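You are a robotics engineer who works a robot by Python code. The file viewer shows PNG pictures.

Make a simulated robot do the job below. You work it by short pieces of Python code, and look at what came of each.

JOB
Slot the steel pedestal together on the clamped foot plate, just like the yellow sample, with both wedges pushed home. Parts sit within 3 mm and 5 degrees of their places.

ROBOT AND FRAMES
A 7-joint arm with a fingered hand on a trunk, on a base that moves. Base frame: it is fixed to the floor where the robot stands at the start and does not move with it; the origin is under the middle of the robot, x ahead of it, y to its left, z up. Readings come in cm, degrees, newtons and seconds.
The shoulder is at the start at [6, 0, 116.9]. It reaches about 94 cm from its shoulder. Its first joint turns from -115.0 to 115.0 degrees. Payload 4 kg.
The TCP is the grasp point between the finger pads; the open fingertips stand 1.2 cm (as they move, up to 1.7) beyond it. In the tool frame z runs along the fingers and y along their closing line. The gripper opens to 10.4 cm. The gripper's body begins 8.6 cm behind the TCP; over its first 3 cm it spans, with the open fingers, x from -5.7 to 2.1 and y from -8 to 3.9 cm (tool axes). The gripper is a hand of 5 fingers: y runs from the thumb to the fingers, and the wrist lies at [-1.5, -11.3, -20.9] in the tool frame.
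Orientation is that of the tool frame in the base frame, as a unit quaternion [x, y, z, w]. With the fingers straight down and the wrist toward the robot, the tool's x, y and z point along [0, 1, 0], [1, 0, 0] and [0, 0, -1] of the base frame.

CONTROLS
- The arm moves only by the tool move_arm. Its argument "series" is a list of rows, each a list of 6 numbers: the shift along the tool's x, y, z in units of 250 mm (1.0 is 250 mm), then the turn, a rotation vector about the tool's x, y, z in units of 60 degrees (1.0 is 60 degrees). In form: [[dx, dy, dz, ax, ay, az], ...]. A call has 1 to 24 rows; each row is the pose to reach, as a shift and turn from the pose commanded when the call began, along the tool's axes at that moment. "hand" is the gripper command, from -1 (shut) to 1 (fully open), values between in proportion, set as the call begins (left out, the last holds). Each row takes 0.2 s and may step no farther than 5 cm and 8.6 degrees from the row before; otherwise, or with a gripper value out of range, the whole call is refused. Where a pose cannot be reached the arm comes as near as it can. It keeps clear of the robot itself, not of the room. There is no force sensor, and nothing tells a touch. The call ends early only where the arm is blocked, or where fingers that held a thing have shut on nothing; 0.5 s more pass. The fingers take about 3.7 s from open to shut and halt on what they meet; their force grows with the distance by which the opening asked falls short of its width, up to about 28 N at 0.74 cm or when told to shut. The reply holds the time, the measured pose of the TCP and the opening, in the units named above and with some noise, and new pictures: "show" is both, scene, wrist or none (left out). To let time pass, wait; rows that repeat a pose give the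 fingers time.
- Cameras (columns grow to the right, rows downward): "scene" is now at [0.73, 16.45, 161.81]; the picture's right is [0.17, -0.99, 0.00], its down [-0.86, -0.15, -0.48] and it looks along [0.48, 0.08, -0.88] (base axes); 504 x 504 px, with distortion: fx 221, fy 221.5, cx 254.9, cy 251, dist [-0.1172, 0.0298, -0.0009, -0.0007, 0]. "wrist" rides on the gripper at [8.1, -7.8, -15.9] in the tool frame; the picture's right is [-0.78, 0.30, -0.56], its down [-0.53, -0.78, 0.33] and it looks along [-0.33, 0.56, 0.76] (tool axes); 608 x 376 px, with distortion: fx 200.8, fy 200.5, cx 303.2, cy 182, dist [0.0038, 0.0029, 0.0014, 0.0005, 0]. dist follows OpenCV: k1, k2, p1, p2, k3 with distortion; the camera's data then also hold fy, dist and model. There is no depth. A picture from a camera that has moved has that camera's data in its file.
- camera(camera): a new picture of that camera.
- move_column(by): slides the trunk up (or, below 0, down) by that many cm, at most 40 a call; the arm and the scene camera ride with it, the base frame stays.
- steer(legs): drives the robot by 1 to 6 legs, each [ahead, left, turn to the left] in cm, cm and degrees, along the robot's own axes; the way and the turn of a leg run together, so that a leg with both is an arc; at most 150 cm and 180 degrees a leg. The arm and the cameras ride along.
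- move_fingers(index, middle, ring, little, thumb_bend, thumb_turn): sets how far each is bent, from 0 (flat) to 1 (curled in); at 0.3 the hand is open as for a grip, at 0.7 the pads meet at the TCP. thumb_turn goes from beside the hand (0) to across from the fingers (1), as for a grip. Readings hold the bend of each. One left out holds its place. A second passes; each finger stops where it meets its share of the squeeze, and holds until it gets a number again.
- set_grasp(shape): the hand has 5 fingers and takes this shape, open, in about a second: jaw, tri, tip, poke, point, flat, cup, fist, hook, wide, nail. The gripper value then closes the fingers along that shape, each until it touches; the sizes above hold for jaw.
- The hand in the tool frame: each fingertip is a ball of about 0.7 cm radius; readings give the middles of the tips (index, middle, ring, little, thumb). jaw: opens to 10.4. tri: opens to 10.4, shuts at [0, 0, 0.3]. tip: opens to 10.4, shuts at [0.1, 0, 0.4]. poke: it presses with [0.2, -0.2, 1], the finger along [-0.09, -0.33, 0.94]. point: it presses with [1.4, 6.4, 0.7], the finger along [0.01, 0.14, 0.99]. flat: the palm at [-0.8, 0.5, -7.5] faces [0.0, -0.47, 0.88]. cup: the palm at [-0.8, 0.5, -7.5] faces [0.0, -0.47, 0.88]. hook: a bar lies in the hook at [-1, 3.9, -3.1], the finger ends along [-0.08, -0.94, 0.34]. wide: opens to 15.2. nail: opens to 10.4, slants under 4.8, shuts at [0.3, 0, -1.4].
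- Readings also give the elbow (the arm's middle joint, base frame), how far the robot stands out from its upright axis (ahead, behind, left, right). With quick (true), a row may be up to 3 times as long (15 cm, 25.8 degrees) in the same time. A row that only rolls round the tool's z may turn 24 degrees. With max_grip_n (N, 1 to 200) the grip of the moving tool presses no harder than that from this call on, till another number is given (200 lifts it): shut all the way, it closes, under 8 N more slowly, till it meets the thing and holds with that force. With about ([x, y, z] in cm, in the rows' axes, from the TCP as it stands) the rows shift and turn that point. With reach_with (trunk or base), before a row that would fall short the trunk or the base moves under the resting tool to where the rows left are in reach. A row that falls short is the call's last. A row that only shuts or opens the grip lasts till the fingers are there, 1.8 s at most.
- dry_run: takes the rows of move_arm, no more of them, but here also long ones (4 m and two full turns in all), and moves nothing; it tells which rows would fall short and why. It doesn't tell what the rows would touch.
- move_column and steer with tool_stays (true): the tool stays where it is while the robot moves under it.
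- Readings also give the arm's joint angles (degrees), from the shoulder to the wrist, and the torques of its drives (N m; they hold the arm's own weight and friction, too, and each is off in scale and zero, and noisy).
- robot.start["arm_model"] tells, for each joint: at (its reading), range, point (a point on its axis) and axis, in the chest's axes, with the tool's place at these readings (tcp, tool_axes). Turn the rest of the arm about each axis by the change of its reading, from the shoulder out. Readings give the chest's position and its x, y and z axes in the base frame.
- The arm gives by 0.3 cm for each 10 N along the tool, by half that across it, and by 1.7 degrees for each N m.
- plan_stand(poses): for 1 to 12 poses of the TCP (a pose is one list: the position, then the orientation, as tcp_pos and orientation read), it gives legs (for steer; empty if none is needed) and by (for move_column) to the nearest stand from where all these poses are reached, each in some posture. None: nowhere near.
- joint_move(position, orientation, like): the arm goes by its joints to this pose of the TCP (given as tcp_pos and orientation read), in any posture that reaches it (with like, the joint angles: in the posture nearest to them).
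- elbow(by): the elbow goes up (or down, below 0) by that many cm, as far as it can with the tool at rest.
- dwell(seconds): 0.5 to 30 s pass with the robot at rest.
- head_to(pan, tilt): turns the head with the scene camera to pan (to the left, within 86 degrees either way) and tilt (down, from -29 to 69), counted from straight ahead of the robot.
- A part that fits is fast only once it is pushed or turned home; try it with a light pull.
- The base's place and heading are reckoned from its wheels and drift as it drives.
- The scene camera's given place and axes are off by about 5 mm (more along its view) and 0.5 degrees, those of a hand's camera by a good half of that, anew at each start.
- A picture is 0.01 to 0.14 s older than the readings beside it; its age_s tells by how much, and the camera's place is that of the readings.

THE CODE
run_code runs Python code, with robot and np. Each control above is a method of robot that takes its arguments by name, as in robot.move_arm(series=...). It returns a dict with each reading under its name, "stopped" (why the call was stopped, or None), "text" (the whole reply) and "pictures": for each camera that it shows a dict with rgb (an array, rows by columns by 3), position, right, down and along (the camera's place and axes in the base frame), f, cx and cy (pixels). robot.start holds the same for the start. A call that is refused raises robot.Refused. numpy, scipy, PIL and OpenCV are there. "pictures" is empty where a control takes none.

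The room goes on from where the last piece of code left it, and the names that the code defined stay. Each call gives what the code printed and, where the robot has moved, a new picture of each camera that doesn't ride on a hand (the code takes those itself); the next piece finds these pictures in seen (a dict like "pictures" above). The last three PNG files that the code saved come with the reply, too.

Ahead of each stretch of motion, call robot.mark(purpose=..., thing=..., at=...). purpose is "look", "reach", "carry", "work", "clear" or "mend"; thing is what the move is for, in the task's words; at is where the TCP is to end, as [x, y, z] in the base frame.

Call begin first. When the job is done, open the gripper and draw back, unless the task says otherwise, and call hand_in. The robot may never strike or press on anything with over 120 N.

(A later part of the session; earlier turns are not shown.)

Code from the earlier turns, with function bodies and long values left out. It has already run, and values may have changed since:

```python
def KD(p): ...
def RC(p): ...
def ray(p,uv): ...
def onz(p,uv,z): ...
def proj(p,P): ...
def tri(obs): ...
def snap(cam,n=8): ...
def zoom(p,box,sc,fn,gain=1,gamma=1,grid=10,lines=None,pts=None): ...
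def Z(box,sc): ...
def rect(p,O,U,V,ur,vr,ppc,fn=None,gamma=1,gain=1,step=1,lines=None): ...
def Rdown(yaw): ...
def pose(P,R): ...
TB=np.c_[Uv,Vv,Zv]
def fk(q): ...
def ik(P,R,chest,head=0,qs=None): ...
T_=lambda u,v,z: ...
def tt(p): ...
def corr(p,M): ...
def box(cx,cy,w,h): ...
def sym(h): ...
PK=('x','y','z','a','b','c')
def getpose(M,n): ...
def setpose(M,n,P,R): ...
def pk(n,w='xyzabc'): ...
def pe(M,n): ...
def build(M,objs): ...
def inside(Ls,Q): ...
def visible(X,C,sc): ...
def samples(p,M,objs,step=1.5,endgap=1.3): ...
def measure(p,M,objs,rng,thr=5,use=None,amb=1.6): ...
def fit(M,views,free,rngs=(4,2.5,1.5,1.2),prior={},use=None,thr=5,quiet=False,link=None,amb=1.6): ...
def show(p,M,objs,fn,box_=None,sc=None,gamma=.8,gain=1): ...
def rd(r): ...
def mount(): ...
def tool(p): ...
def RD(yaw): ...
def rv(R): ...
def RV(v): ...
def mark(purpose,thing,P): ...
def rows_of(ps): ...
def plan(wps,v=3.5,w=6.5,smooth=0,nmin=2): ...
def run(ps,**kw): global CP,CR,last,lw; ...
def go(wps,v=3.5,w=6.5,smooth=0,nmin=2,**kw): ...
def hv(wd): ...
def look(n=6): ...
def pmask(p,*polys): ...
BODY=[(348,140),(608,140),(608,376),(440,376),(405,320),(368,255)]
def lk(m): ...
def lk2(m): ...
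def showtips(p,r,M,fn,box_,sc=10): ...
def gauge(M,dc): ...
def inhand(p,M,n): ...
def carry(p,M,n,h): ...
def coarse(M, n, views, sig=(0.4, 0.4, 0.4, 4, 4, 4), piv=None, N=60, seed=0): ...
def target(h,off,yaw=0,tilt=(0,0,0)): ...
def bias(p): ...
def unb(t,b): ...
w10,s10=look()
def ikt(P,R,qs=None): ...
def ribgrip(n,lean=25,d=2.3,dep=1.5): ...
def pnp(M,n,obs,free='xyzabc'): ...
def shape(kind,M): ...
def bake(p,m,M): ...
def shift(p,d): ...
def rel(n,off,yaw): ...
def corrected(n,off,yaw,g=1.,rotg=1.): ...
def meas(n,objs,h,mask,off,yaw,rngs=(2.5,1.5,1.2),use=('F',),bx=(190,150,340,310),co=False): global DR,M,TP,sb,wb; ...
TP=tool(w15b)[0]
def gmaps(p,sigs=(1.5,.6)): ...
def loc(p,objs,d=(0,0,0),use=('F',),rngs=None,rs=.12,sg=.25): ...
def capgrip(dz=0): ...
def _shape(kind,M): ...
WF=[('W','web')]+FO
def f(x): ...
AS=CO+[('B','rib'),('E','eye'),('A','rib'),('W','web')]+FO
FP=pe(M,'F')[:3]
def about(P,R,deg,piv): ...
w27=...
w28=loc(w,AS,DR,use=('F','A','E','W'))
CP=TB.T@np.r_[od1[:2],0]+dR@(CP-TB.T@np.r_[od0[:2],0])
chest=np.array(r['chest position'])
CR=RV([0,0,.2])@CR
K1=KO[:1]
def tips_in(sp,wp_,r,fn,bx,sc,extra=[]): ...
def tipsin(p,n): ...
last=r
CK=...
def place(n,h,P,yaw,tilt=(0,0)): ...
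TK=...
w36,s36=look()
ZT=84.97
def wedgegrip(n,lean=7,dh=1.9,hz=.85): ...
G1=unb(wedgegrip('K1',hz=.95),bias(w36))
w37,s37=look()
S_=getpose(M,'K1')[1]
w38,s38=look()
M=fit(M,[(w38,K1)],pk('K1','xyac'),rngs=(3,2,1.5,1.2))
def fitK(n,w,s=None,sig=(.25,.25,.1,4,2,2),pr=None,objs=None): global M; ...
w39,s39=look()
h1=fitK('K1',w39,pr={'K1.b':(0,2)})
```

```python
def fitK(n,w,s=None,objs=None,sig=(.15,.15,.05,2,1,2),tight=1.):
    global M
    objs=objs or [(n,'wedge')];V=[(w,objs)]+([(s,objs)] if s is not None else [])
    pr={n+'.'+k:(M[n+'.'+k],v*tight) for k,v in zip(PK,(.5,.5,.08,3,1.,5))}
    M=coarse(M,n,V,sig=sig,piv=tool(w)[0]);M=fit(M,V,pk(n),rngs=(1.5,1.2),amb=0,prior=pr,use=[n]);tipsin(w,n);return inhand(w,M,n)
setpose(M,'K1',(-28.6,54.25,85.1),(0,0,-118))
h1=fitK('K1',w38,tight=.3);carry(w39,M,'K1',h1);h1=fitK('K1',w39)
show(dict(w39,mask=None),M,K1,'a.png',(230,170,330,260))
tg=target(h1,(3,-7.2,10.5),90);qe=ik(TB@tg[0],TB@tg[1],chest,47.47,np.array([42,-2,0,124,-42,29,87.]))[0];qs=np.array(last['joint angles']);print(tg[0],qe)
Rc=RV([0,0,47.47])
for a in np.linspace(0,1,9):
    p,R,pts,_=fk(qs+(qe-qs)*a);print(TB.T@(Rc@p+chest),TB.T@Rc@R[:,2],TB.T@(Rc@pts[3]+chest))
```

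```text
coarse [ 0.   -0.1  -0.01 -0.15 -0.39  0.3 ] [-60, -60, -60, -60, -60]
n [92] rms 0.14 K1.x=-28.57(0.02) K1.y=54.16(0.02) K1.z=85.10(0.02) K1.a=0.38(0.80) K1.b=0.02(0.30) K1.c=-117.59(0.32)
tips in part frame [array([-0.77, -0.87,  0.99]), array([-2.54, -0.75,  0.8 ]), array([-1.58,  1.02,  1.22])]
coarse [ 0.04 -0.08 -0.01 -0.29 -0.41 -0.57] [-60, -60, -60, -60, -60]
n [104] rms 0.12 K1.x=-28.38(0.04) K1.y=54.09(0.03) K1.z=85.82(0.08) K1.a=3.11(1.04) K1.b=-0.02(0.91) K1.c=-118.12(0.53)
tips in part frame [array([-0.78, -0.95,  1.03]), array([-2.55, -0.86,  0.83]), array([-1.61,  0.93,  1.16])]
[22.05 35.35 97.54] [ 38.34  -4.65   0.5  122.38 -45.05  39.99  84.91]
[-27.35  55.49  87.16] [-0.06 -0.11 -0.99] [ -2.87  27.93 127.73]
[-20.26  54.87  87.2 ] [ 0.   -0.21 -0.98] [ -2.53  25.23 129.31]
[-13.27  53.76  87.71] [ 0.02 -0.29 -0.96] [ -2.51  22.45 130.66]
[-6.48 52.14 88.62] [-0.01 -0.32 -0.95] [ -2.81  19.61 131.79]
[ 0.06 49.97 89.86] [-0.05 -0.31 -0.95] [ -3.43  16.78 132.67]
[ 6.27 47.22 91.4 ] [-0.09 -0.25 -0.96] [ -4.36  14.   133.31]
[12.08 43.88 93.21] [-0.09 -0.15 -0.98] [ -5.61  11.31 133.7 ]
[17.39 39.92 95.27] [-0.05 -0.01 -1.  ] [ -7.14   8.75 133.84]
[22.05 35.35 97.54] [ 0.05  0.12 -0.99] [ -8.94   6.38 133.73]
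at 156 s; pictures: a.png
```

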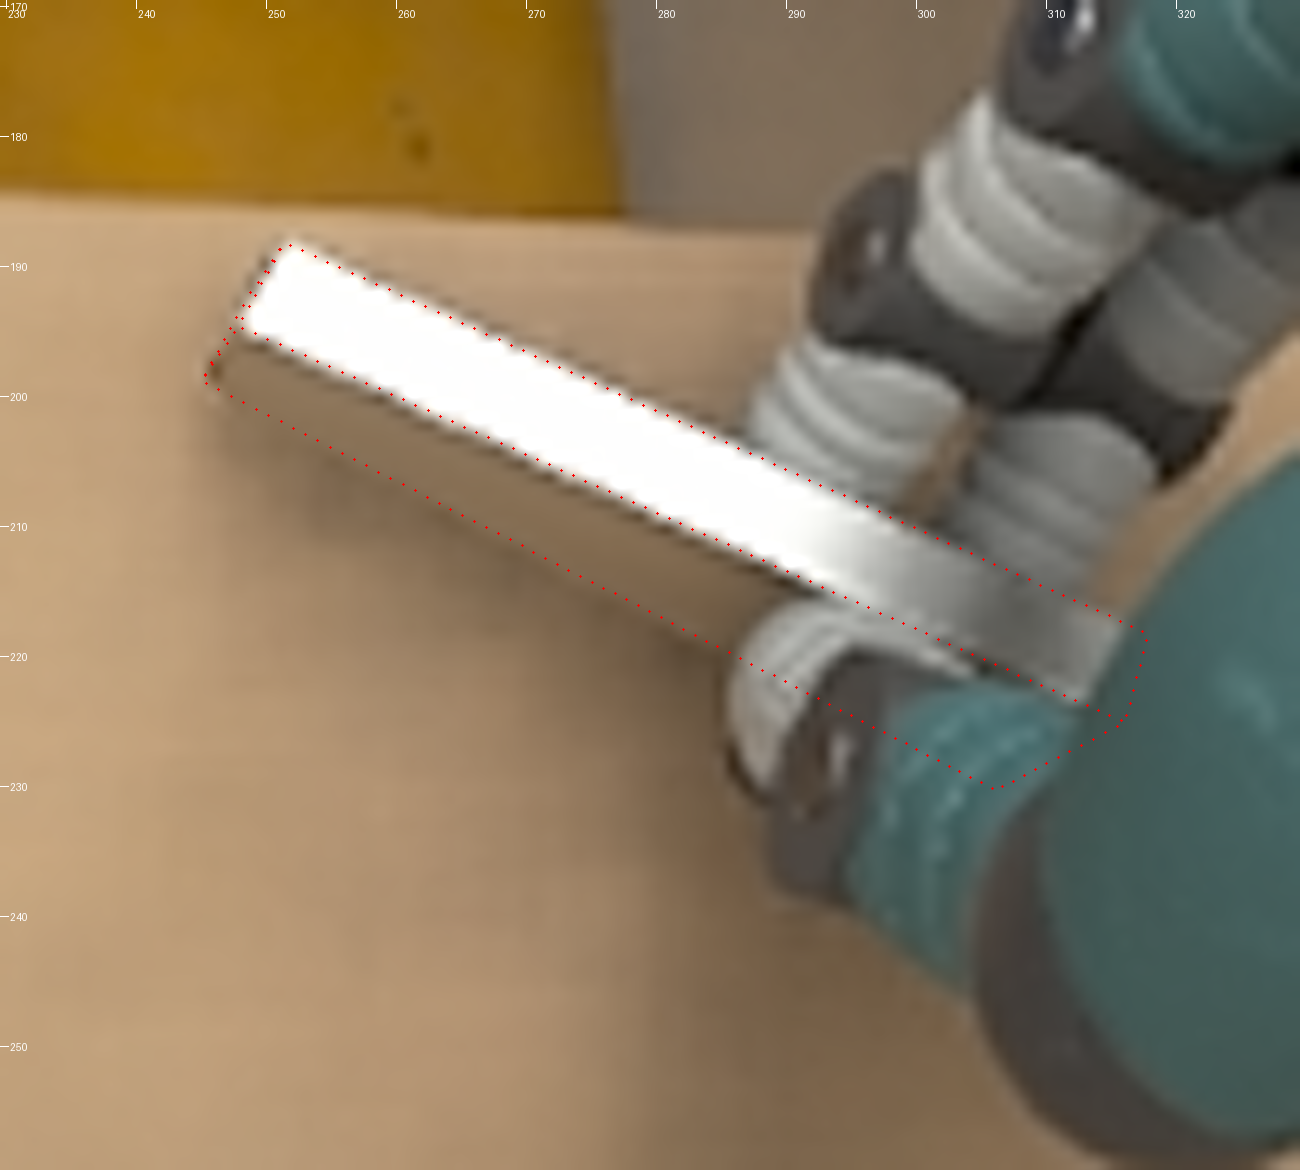

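```python
mark('carry','first wedge',target(h1,(3,-1.6,7.8),90)[0])
B9=(np.array([.05,.1,.05]),RV([.25,.1,0]))
wp=[(CP+[0,0,4],CR),place('K1',h1,(-12,50,96),-178),place('K1',h1,(8,43,99),122),unb(target(h1,(1,-7.8,11.3),93),B9),unb(target(h1,(3,-7.3,9.6),90),B9),unb(target(h1,(3,-6,8.7),90),B9)]
ps=plan(wp,3.2,8,.5);print(len(ps))
ps=[ps[i] for i in np.unique(np.round(np.linspace(0,len(ps)-1,min(len(ps),len(ps)))).astype(int))]
d=robot.dry_run(series=rows_of(ps[-24:]))['text'];print(d[:80]);assert d.startswith('every')
run(ps[:22]);print(last['joint angles'],TB.T@np.array(last['elbow']),last['fingertips'])
w=dict(lw);pmask(w,BODY,CK);carry(w,M,'K1',h1);KA=K1+AS
show(w,M,KA,'a.png',(150,110,380,320))
```

```text
24
every row is in reach
fingertips at the last pose, as now bent (base frame): [[4
t 161.1 cmd [20.83 34.9  97.58] err [-0.1   0.4  -0.26] rot err [ 0.2   0.42 -0.13] w 0.9
[82.6, -8.7, 42.1, 123.8, -34.5, 35.6, 75.6] [-12.42   7.73 133.53] [[0.84, 1.07, 0.45], [-0.87, 0.99, 0.31], [-2.49, -0.34, -6.64], [-3.65, -0.65, -7.01], [0.13, -0.78, 0.0]]
at 161 s; pictures: scene, a.png
```

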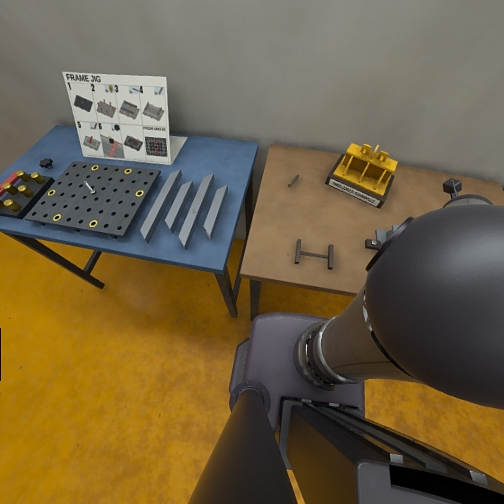

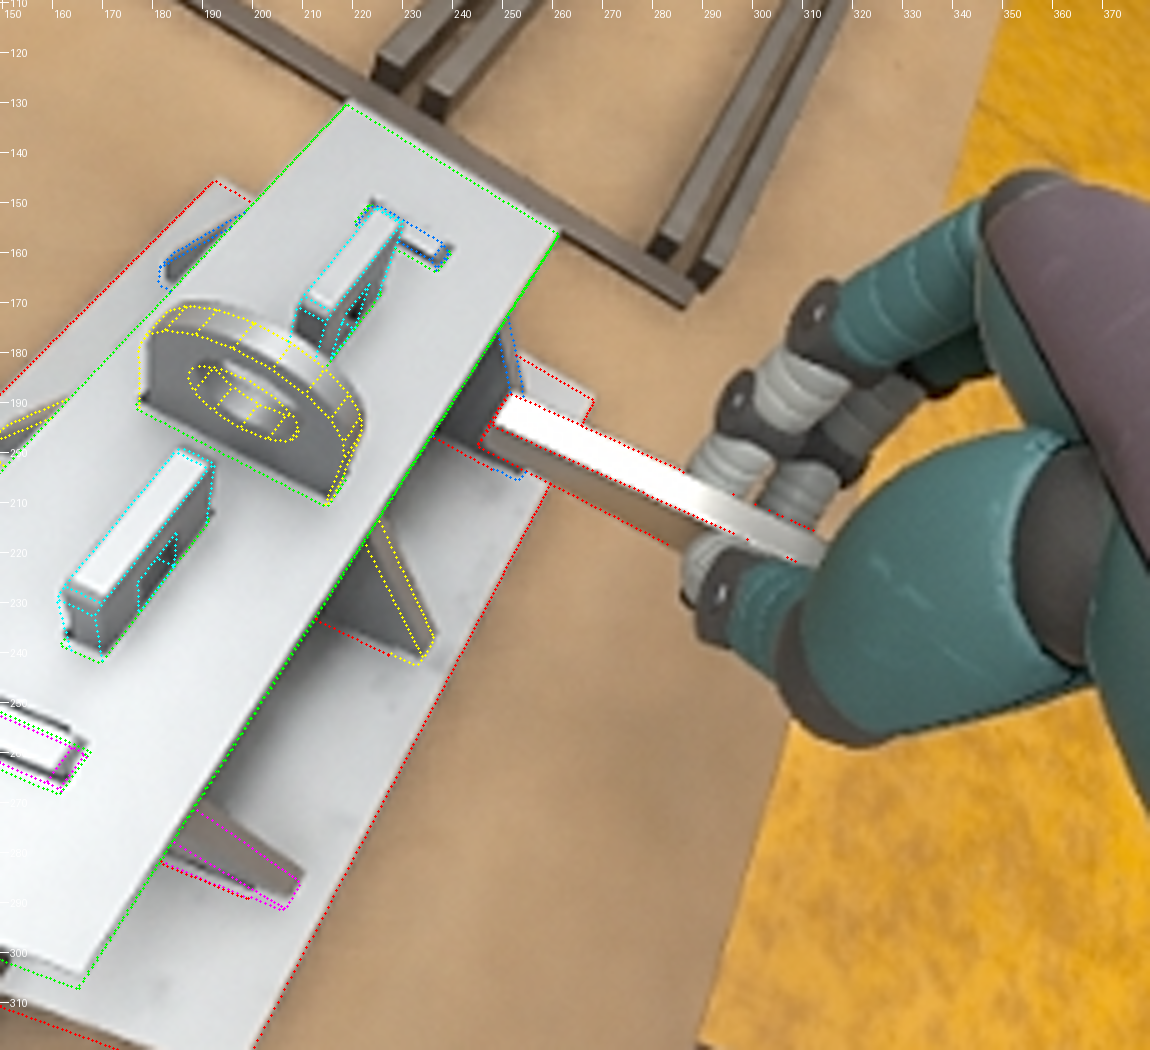

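```python
m=dict(M);m['wtop']=2.35
w10b=loc(w10,WF,use=('F','W'));m=fit(m,[(w10b,WF),(w27,AS),(dict(w28,mask=None),AS)],['ww','wtop','wbot'],rngs=(1.5,1.2),use=['W'],thr=3,prior={'wtop':.3})
M.update(ww=m['ww'],wtop=m['wtop'],wbot=m['wbot'])
UK=('F','W','E','A','B','C');DR=np.zeros(3)
def measK(n,h,objs,u,bx=(190,135,330,265),**kw):
    global M,DR,TP,wb,sb
    w,sb=look();pmask(w,BODY,CK);carry(shift(w,DR),M,n,h);wb=loc(w,objs,DR,use=UK,rs=.25);DR=wb['position']-w['position'];carry(wb,M,n,h);TP=tool(wb)[0]
    def tipof():
        P,R=getpose(M,n);return P+R@[3.48,0,0]-FP-[u,0,7.8],P+R@[3.48,0,1.03]-FP-[u,0,7.8]
    print('rigid tip',*tipof());h2=fitK(n,wb,objs=objs,**kw);print('fitted tip',*tipof());rel(n,(u,0,7.8),90);print('tq',last['joint torques'],'bias',TP-CP)
    show(wb,M,objs,'a.png',bx);return h2
h1=measK('K1',h1,KA,3,tight=.3)
t1=corrected('K1',(3,-6.6,9.2),90);t2=corrected('K1',(3,-4.9,8.15),90)
go([t1,t2],v=.9,smooth=.5)
h1=measK('K1',h1,KA,3,tight=.3)
```

```text
loc: cam shift [0.21 0.12 0.03] rot [-0.02  0.38 -0.  ]
n [244, 107, 87] rms 0.20 ww=0.86(0.06) wtop=2.52(0.04) wbot=0.65(0.04)
loc: cam shift [-0.13 -0.05  0.08] rot [0.02 0.16 0.01]
rigid tip [-1.67 -3.8   2.53] [-1.66 -3.8   3.56]
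coarse [-0.06  0.   -0.01  0.28 -0.07 -1.18] [-79, -79, -79, -79, -79]
n [110] rms 0.12 K1.x=20.62(0.02) K1.y=36.99(0.02) K1.z=96.18(0.02) K1.a=1.01(0.51) K1.b=-0.01(0.30) K1.c=90.36(0.28)
tips in part frame [array([-0.8 , -0.97,  0.92]), array([-2.52, -0.94,  0.84]), array([-1.62,  0.88,  1.16])]
fitted tip [-1.61 -3.81  2.53] [-1.59 -3.81  3.56]
rel K1 [-1.58 -7.29  2.53  0.    1.01  0.36]
tq [1.74, -4.03, -0.04, -8.23, -0.36, -0.32, 0.0] bias [-0.28  0.36 -0.2 ]
t 163.4 cmd [22.38 37.29 95.39] err [-0.12  0.1  -0.21] rot err [ 0.25 -0.01  0.19] w 0.9
loc: cam shift [-0.1   0.02  0.07] rot [ 0.06  0.19 -0.01]
rigid tip [-0.01 -1.64  0.39] [-0.02 -1.65  1.42]
coarse [-0.   -0.02 -0.   -0.23 -0.05 -0.2 ] [-76, -76, -76, -76, -76]
n [107] rms 0.11 K1.x=22.21(0.02) K1.y=39.13(0.02) K1.z=94.03(0.02) K1.a=-0.14(0.55) K1.b=-0.11(0.30) K1.c=90.24(0.29)
tips in part frame [array([-0.77, -0.97,  0.92]), array([-2.49, -0.95,  0.85]), array([-1.59,  0.88,  1.15])]
fitted tip [-0.01 -1.67  0.39] [-0.02 -1.68  1.42]
rel K1 [ 0.   -5.15  0.38  0.11 -0.14  0.24]
tq [1.12, -6.81, 0.95, -7.2, -0.49, -0.03, 0.07] bias [-0.27  0.14 -0.18]
at 163 s; pictures: scene, a.png
```

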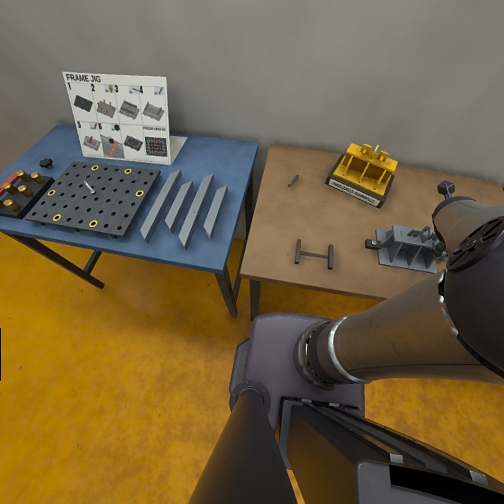

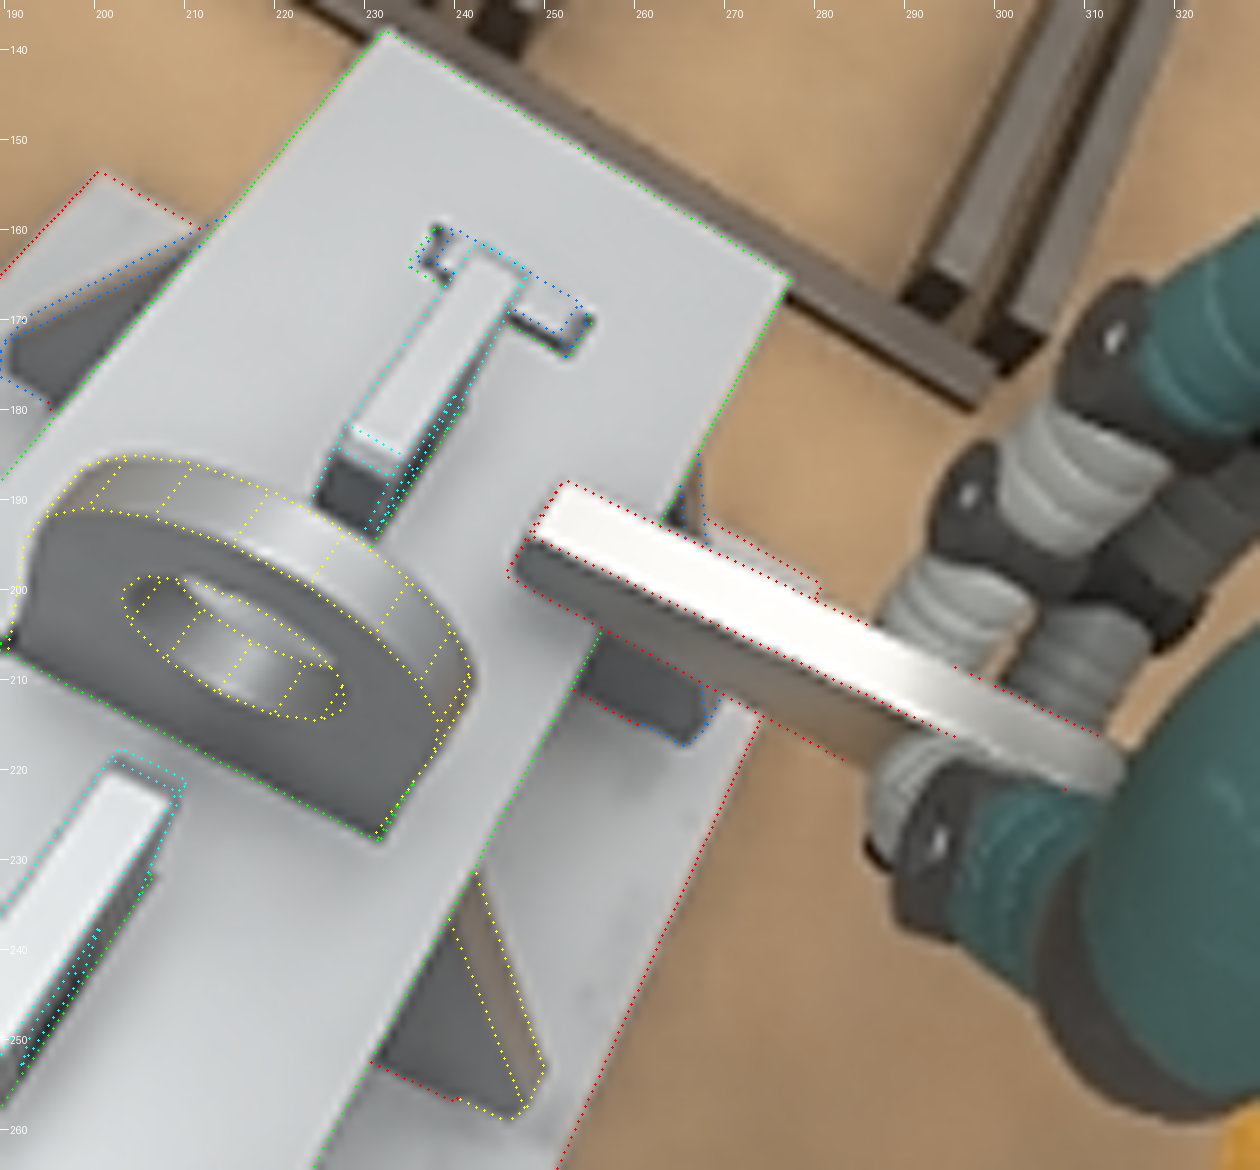

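```python
m=fit(M,[(wb,KA)],pk('W','xy')+pk('C','xyz'),rngs=(1.5,1.2),use=['W','C'],amb=1.);print(pe(m,'W')[:3]-FP,pe(m,'C')[:3]-FP)
run([(CP+[0,.15,-.12],CR),(CP+[0,.5,-.28],CR),(CP+[0,.85,-.37],CR),(CP+[0,1.,-.39],CR)])
h1=measK('K1',h1,KA,3,tight=.6)
show(sb,M,KA,'b.png',(380,205,470,285))
```

```text
n [535] rms 0.21 W.x=19.19(0.01) W.y=44.25(0.01) C.x=19.20(0.00) C.y=44.29(0.00) C.z=92.81(0.01)
[-0.01 -0.03  0.  ] [-0.01  0.01  6.96]
t 164.7 cmd [22.38 38.29 95.  ] err [-0.01  0.24 -0.11] rot err [ 0.36 -0.11  0.22] w 0.9
loc: cam shift [-0.2  -0.03 -0.06] rot [-0.    0.25 -0.01]
rigid tip [-0.03 -0.6  -0.03] [-0.03 -0.6   1.  ]
coarse [ 0.    0.01 -0.01  0.25 -0.12 -1.43] [-75, -75, -75, -75, -75]
n [105] rms 0.10 K1.x=22.23(0.03) K1.y=40.20(0.02) K1.z=93.61(0.05) K1.a=-0.16(0.64) K1.b=-0.21(0.58) K1.c=88.72(0.41)
tips in part frame [array([-0.81, -0.88,  0.98]), array([-2.45, -0.97,  0.84]), array([-1.6 ,  0.88,  1.15])]
fitted tip [ 0.11 -0.61 -0.02] [ 0.1  -0.61  1.01]
rel K1 [ 0.03 -4.09 -0.04  0.21 -0.16 -1.28]
tq [1.18, -5.86, 1.08, -7.17, -0.42, 0.02, 0.02] bias [-0.29  0.21 -0.21]
at 165 s; pictures: scene, a.png, b.png
```

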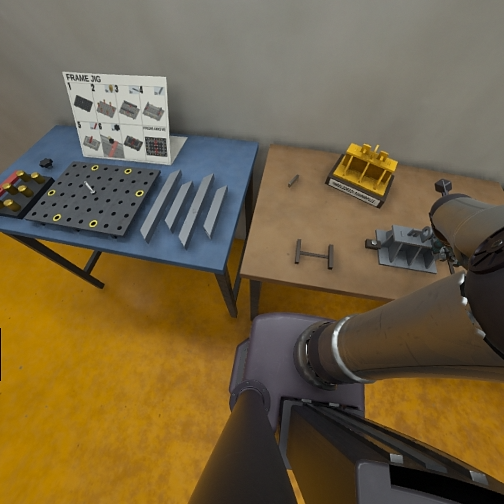

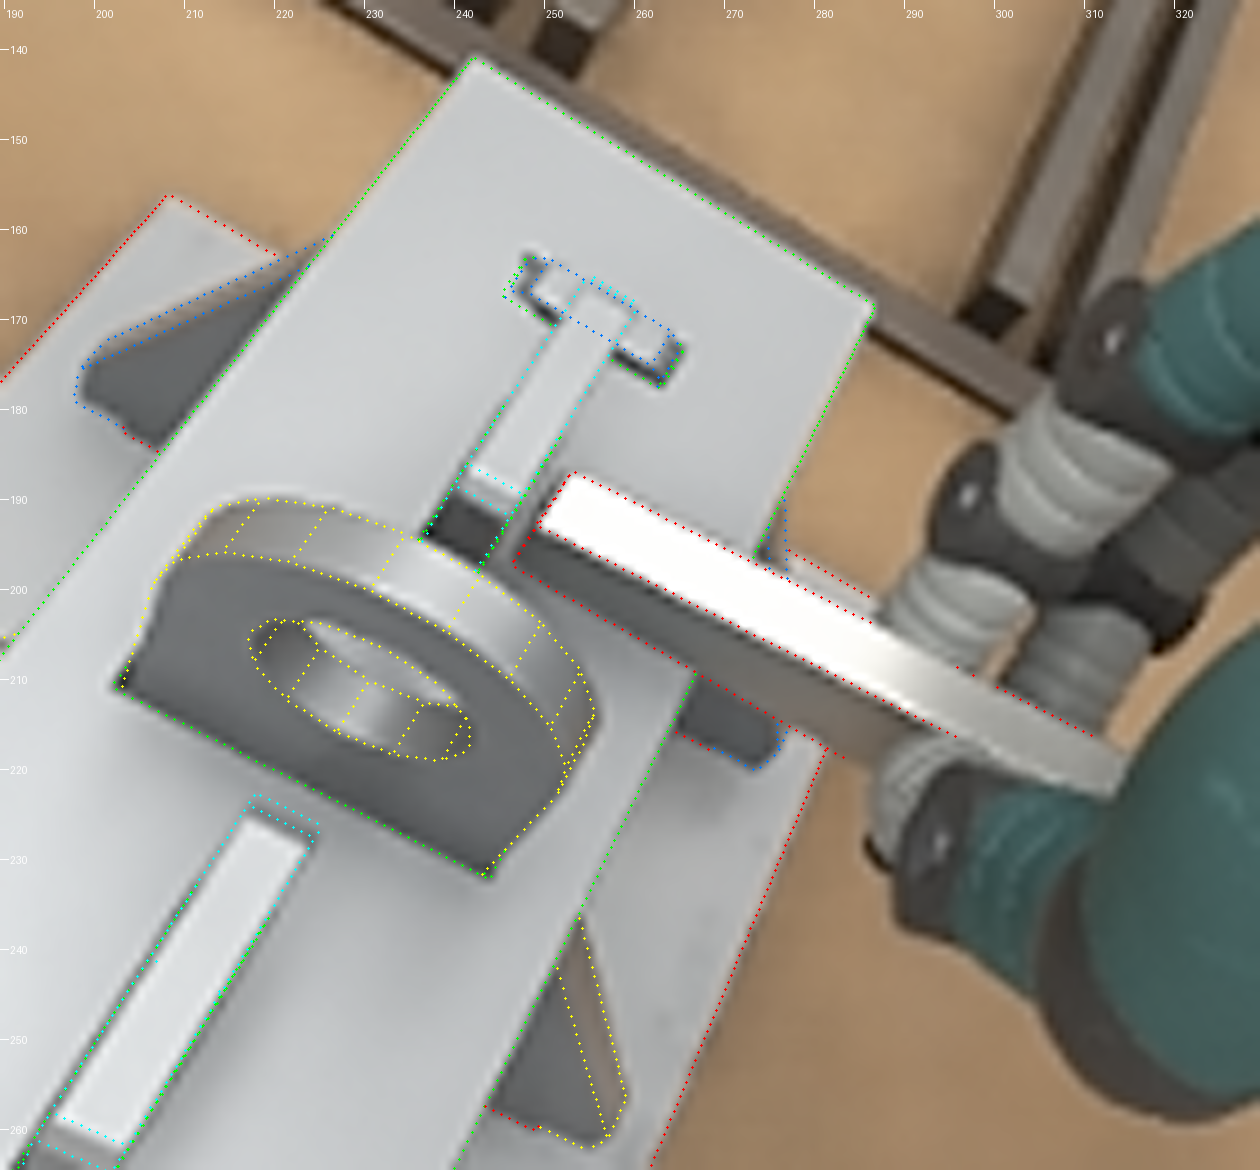

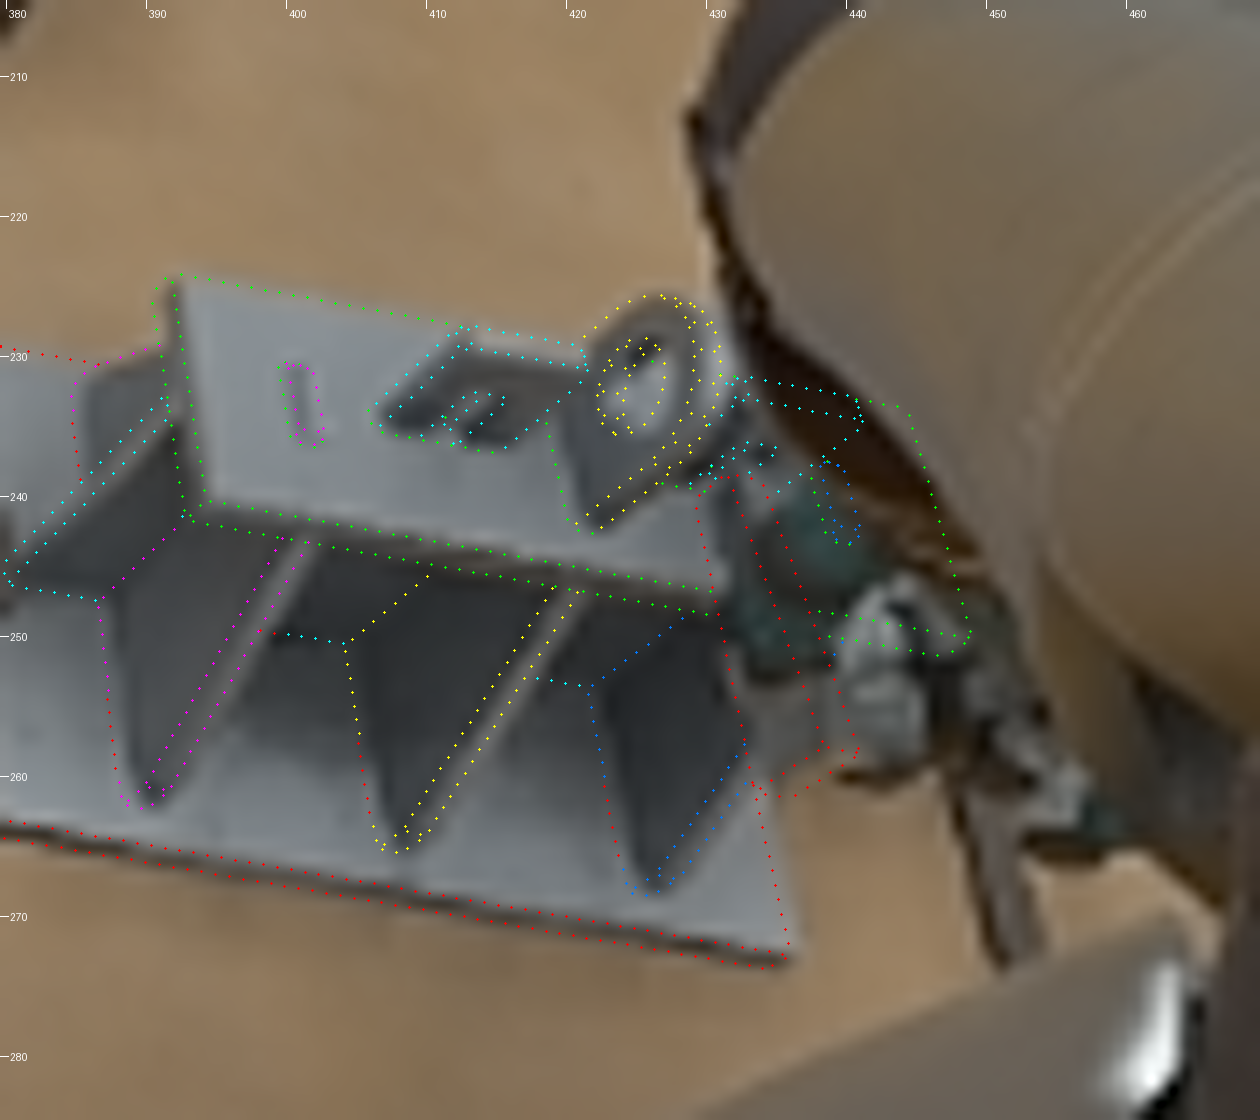

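```python
print(last['fingertips'])
run([(CP+[-.09,.02,0],CR),(CP+[-.1,.1,0],CR),(CP+[-.1,.3,0],CR),(CP+[-.1,.5,0],CR),(CP+[-.1,.62,0],CR)]);print(last['fingertips'])
h1=measK('K1',h1,KA,3,tight=.4)
```

```text
[[0.78, 1.0, 0.38], [-0.87, 0.99, 0.31], [-2.49, -0.34, -6.64], [-3.65, -0.65, -7.01], [0.13, -0.78, 0.0]]
t 166.1 cmd [22.28 38.91 95.  ] err [-0.09  0.25  0.01] rot err [ 0.27 -0.15  0.28] w 0.9
[[0.78, 1.0, 0.38], [-0.87, 0.99, 0.31], [-2.49, -0.34, -6.64], [-3.65, -0.65, -7.01], [0.13, -0.78, 0.0]]
loc: cam shift [-0.05  0.06 -0.06] rot [ 0.07  0.33 -0.07]
rigid tip [0.05 0.11 0.07] [0.05 0.11 1.1 ]
coarse [-0.02  0.05 -0.   -0.51  0.14  0.79] [-60, -60, -60, -60, -60]
n [88] rms 0.09 K1.x=22.15(0.02) K1.y=40.89(0.17) K1.z=93.71(0.03) K1.a=-0.25(0.72) K1.b=-0.17(0.40) K1.c=89.61(0.35)
tips in part frame [array([-0.8 , -0.89,  0.98]), array([-2.44, -0.96,  0.84]), array([-1.57,  0.87,  1.15])]
fitted tip [-0.03  0.09  0.07] [-0.04  0.09  1.1 ]
rel K1 [-0.05 -3.39  0.06  0.17 -0.25 -0.39]
tq [1.13, -6.68, 1.48, -7.31, -0.48, 0.02, 0.05] bias [-0.24  0.31 -0.11]
at 166 s; pictures: scene, a.png
```

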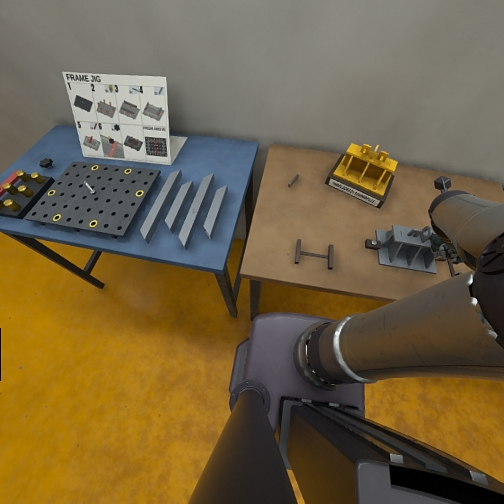

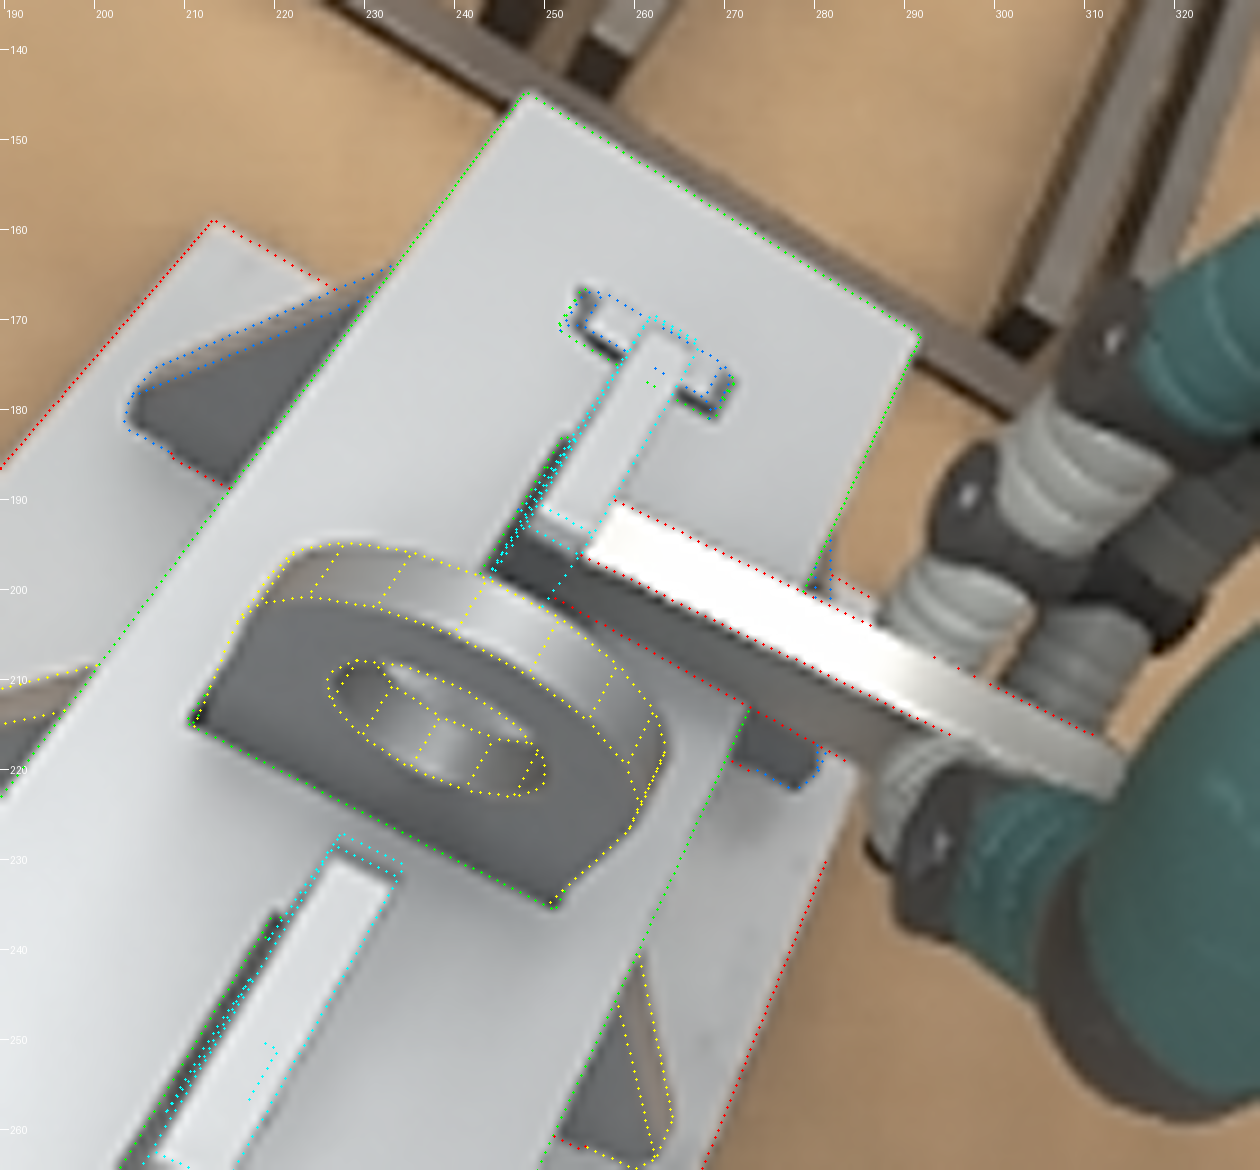

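```python
go([(CP+[.04,2.0,-.06],CR)],v=.6);print(last['fingertips'])
h1=measK('K1',h1,KA,3,tight=.4,bx=(200,140,340,270))
```

```text
t 167.8 cmd [22.32 40.91 94.94] err [-0.07  0.05 -0.03] rot err [ 0.23 -0.18  0.23] w 0.93
[[0.78, 1.0, 0.38], [-0.87, 0.99, 0.31], [-2.49, -0.34, -6.64], [-3.65, -0.65, -7.01], [0.13, -0.78, 0.0]]
loc: cam shift [-0.02  0.02 -0.01] rot [ 0.06  0.28 -0.01]
rigid tip [0.08 1.86 0.02] [0.07 1.86 1.05]
coarse [-0.    0.03 -0.   -0.2   0.09  0.3 ] [-62, -62, -62, -62, -62]
n [90] rms 0.13 K1.x=22.26(0.02) K1.y=42.67(0.02) K1.z=93.67(0.03) K1.a=-0.42(0.63) K1.b=-0.14(0.39) K1.c=90.19(0.32)
tips in part frame [array([-0.82, -0.89,  0.97]), array([-2.46, -0.94,  0.84]), array([-1.56,  0.88,  1.16])]
fitted tip [0.04 1.87 0.02] [0.03 1.87 1.05]
rel K1 [ 0.05 -1.61  0.02  0.14 -0.42  0.18]
tq [0.74, -6.61, 1.44, -6.2, -0.29, -0.1, 0.07] bias [-0.17  0.09 -0.09]
at 168 s; pictures: scene, a.png
```

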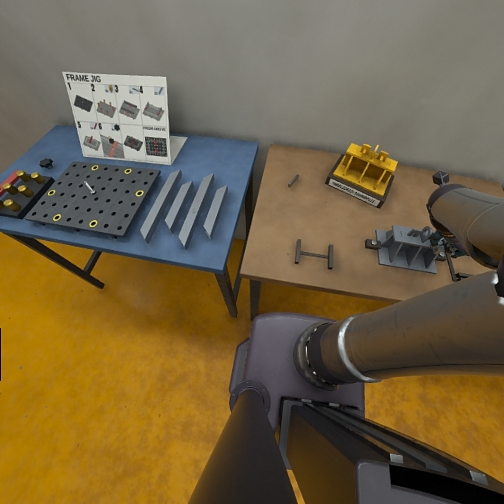

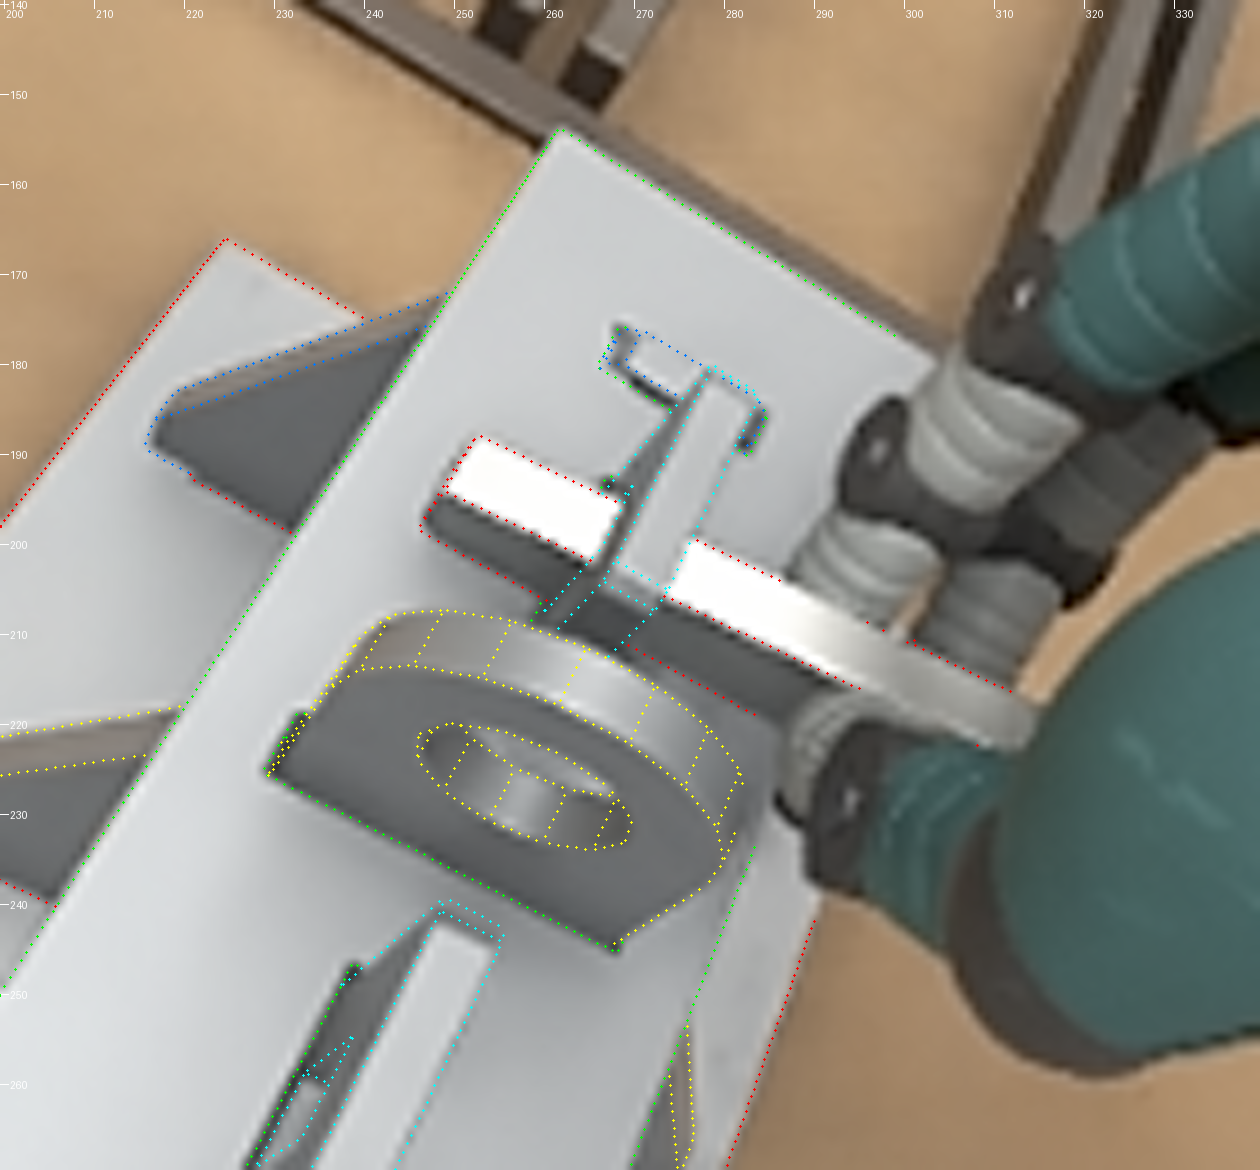

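```python
import inspect
print({k:round(v,2) for k,v in M.items() if '.' not in k})
Pk,Rk=getpose(M,'K1');head=Pk+Rk@[-3.5,0,.95];print('head',head-FP)
b=TP-CP;print(b)
it=np.array([.68,1.6,.4])   # index tip centre at 1.8 opening (approx)
Pb=head+[0,-.7-.45,0]-CR@it-b
mark('clear','right wedge',Pb)
run([(CP,CR)],hand=hv(1.8));print(last['fingertips'])
it=np.array(last['fingertips'][0]);Pb=head+[0,-.7-.45,0]-CR@it-b;print(Pb)
go([(np.array([CP[0],Pb[1],CP[2]+.05]),CR),(Pb,CR)],v=1.5,smooth=.25)
w,s=look();print(last['fingertips'],last['joint torques'])
zoom(w,(130,90,400,320),4,'a.png');zoom(s,(180,150,340,310),6,'b.png')
```

```text
{'pitch': 6.0, 't': 0.56, 'H': 7.0, 'tl': 0.72, 'ch': 0.15, 'ch2': 0.16, 'fL': 18.97, 'fW': 12.99, 'rv': 3.8, 'sw': 0.68, 'rl': 2.11, 'wu': 3.0, 'wl': 2.49, 'ft': 0.75, 'cL': 16.93, 'cW': 5.79, 'csw': 0.7, 'cel': 3.92, 'ctl': 2.1, 'cll': 2.9, 'ct': 0.78, 'wt': 2.4, 'ws': 0.71, 'wL': 17.04, 'lw': 2.77, 'wd': 3.46, 'lh': 3.84, 'wb': 0.28, 'wtop': 2.52, 'ww': 0.86, 'rt': 2.0, 'rs': 0.72, 'rd': 3.5, 'rB': 5.59, 'rh0': 0.92, 'rT': 2.78, 'tw': 2.0, 'th': 1.0, 'er': 1.89, 'eh': 3.21, 'ei': 1.04, 'kL': 6.96, 'k0': 1.97, 'k1': 1.03, 'kt': 0.76, 'railw': 0.92, 'railh': 1.82, 'wx': 0.23, 'wy': 0.05, 'wz': -0.44, 'wa': -0.14, 'wc': 0.24, 'sx': 0.3, 'sy': 0.06, 'sz': -0.44, 'sa': 0.03, 'sb': 0.81, 'sc': -0.29, 'ox': np.float64(-0.26), 'oy': np.float64(0.31), 'oz': np.float64(-0.65), 'oa': 0.14, 'ob': 0.18, 'oc': 0.15, 'gap': 0.91, 'kp': 11.01, 'railL': 29.92, 'ch3': 0.19, 'wbot': 0.65}
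head [ 3.06 -5.11  8.76]
[-0.17  0.09 -0.09]
t 169.2 cmd [22.32 40.91 94.94] err [-0.06  0.09 -0.08] rot err [ 0.23 -0.1   0.21] w 1.74
[[0.88, 1.53, 0.43], [-0.89, 1.63, 0.36], [-2.57, -0.56, -5.76], [-3.58, -0.76, -6.35], [-0.01, -1.5, 0.34]]
[20.91 36.96 94.91]
t 171.0 cmd [20.91 36.96 94.91] err [-0.04  0.28 -0.1 ] rot err [ 0.24 -0.13  0.22] w 1.69
[[0.88, 1.53, 0.43], [-0.89, 1.63, 0.36], [-2.56, -0.74, -5.56], [-3.74, -0.77, -6.23], [-0.06, -1.64, 0.35]] [1.18, -5.33, 0.96, -7.38, -0.38, 0.04, 0.03]
at 171 s; pictures: scene, a.png, b.png
```

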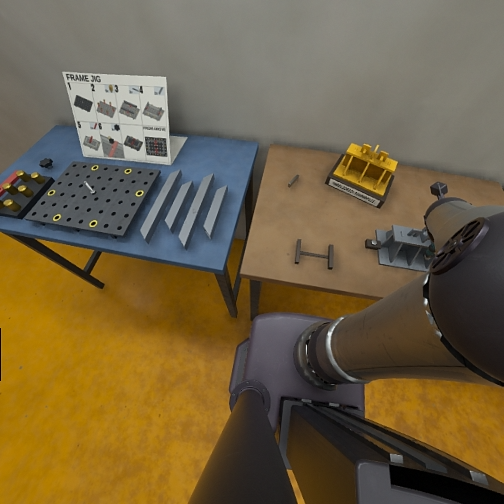

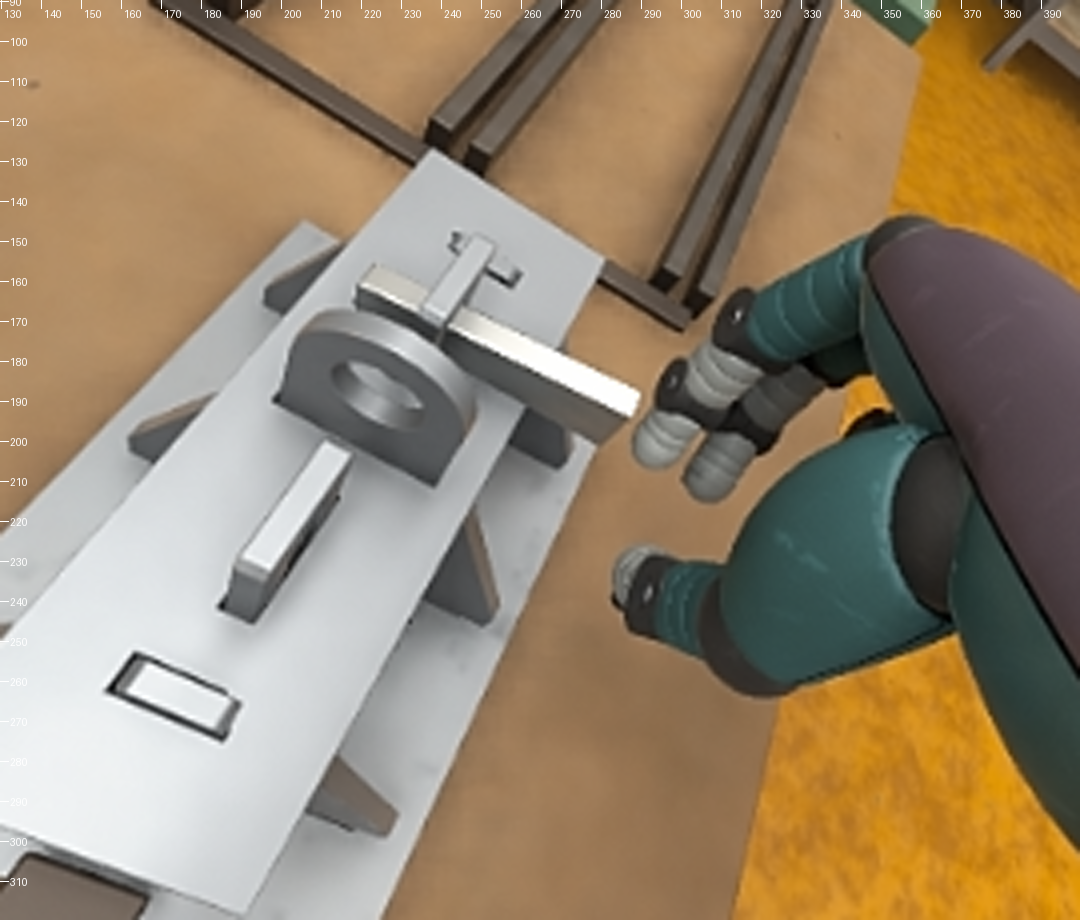

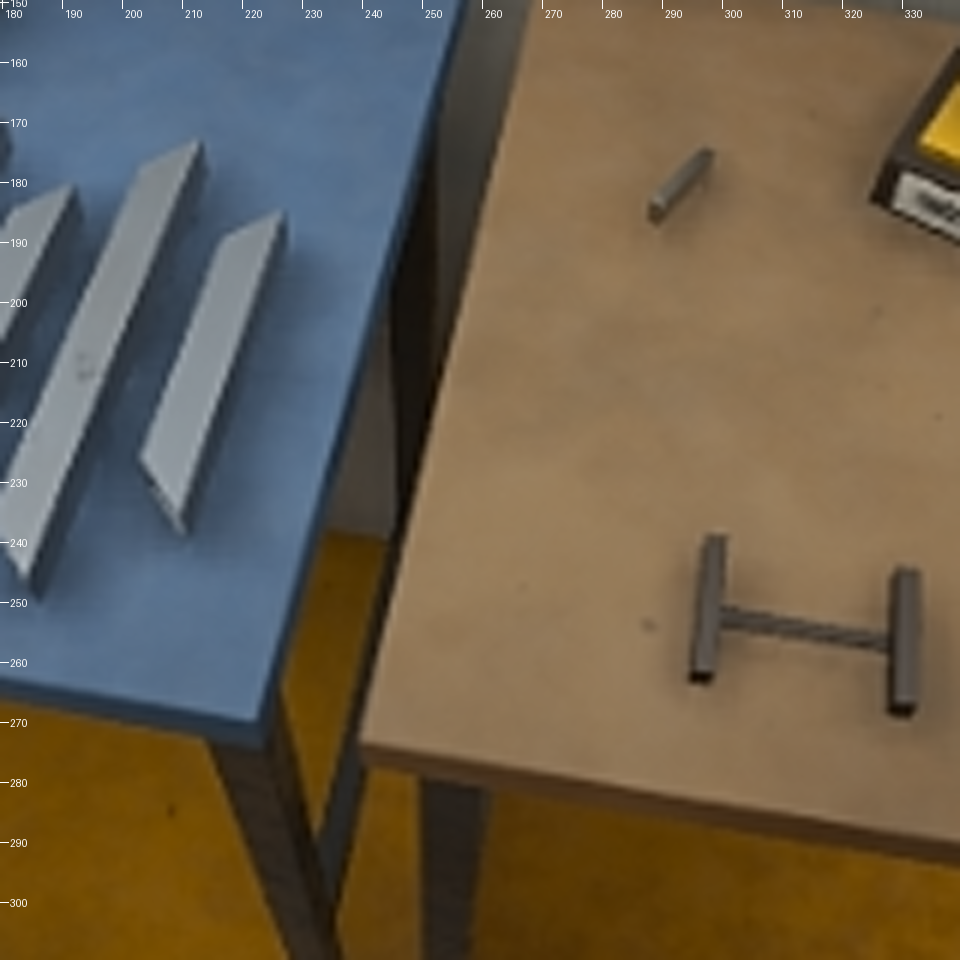

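```python
PM=[(284,200),(296,178),(310,160),(345,145),(420,160),(420,300),(330,268),(280,246),(280,224)]
def measP(n,objs,u,dv=0,bx=(150,125,330,300),uw=None):
    global M,DR,TP,wb,sb
    w,sb=look();pmask(w,BODY,PM);M[n+'.y']+=dv
    wb=loc(w,objs,DR,use=uw or UK,rs=.25);DR=wb['position']-w['position'];TP=tool(wb)[0]
    V=[(wb,objs)];pr={n+'.'+k:(M[n+'.'+k],v) for k,v in zip(PK,(.05,1.,.03,1,.5,1.5))}
    M=coarse(M,n,V,sig=(.02,.25,.01,.2,.2,.5));M=fit(M,V,pk(n),rngs=(1.5,1.2),amb=0,prior=pr,use=[n]);tipsin(wb,n);rel(n,(u,0,7.8),90)
    print('DR',DR,'rot',rv(RC(wb).T@RC(w)),'bias',TP-CP,'raw',tool(w)[0]-CP,'tq',last['joint torques'],last['bend']);show(wb,M,objs,'a.png',bx)
print(UK,PK)
measP('K1',KA,3)
```

```text
('F', 'W', 'E', 'A', 'B', 'C') ('x', 'y', 'z', 'a', 'b', 'c')
loc: cam shift [-0.17 -0.09  0.09] rot [ 0.07  0.24 -0.01]
coarse [ 0.    0.02  0.   -0.03 -0.01  0.23] [-85, -85, -85, -85, -85]
n [126] rms 0.12 K1.x=22.27(0.02) K1.y=42.69(0.02) K1.z=93.66(0.03) K1.a=-0.71(0.48) K1.b=-0.07(0.48) K1.c=90.45(0.37)
tips in part frame [array([-4.54,  0.14,  0.99]), array([-6.3 , -0.02,  0.85]), array([-5.57,  3.27,  0.76])]
rel K1 [ 0.07 -1.59  0.01  0.08 -0.71  0.45]
DR [-0.17 -0.09  0.09] rot [ 0.07  0.24 -0.01] bias [-0.27  0.21 -0.06] raw [-0.04  0.28 -0.1 ] tq [1.18, -5.33, 0.96, -7.38, -0.38, 0.04, 0.03] [0.63, 0.63, 0.95, 0.96, 0.64, 1.0]
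at 171 s; pictures: a.png
```

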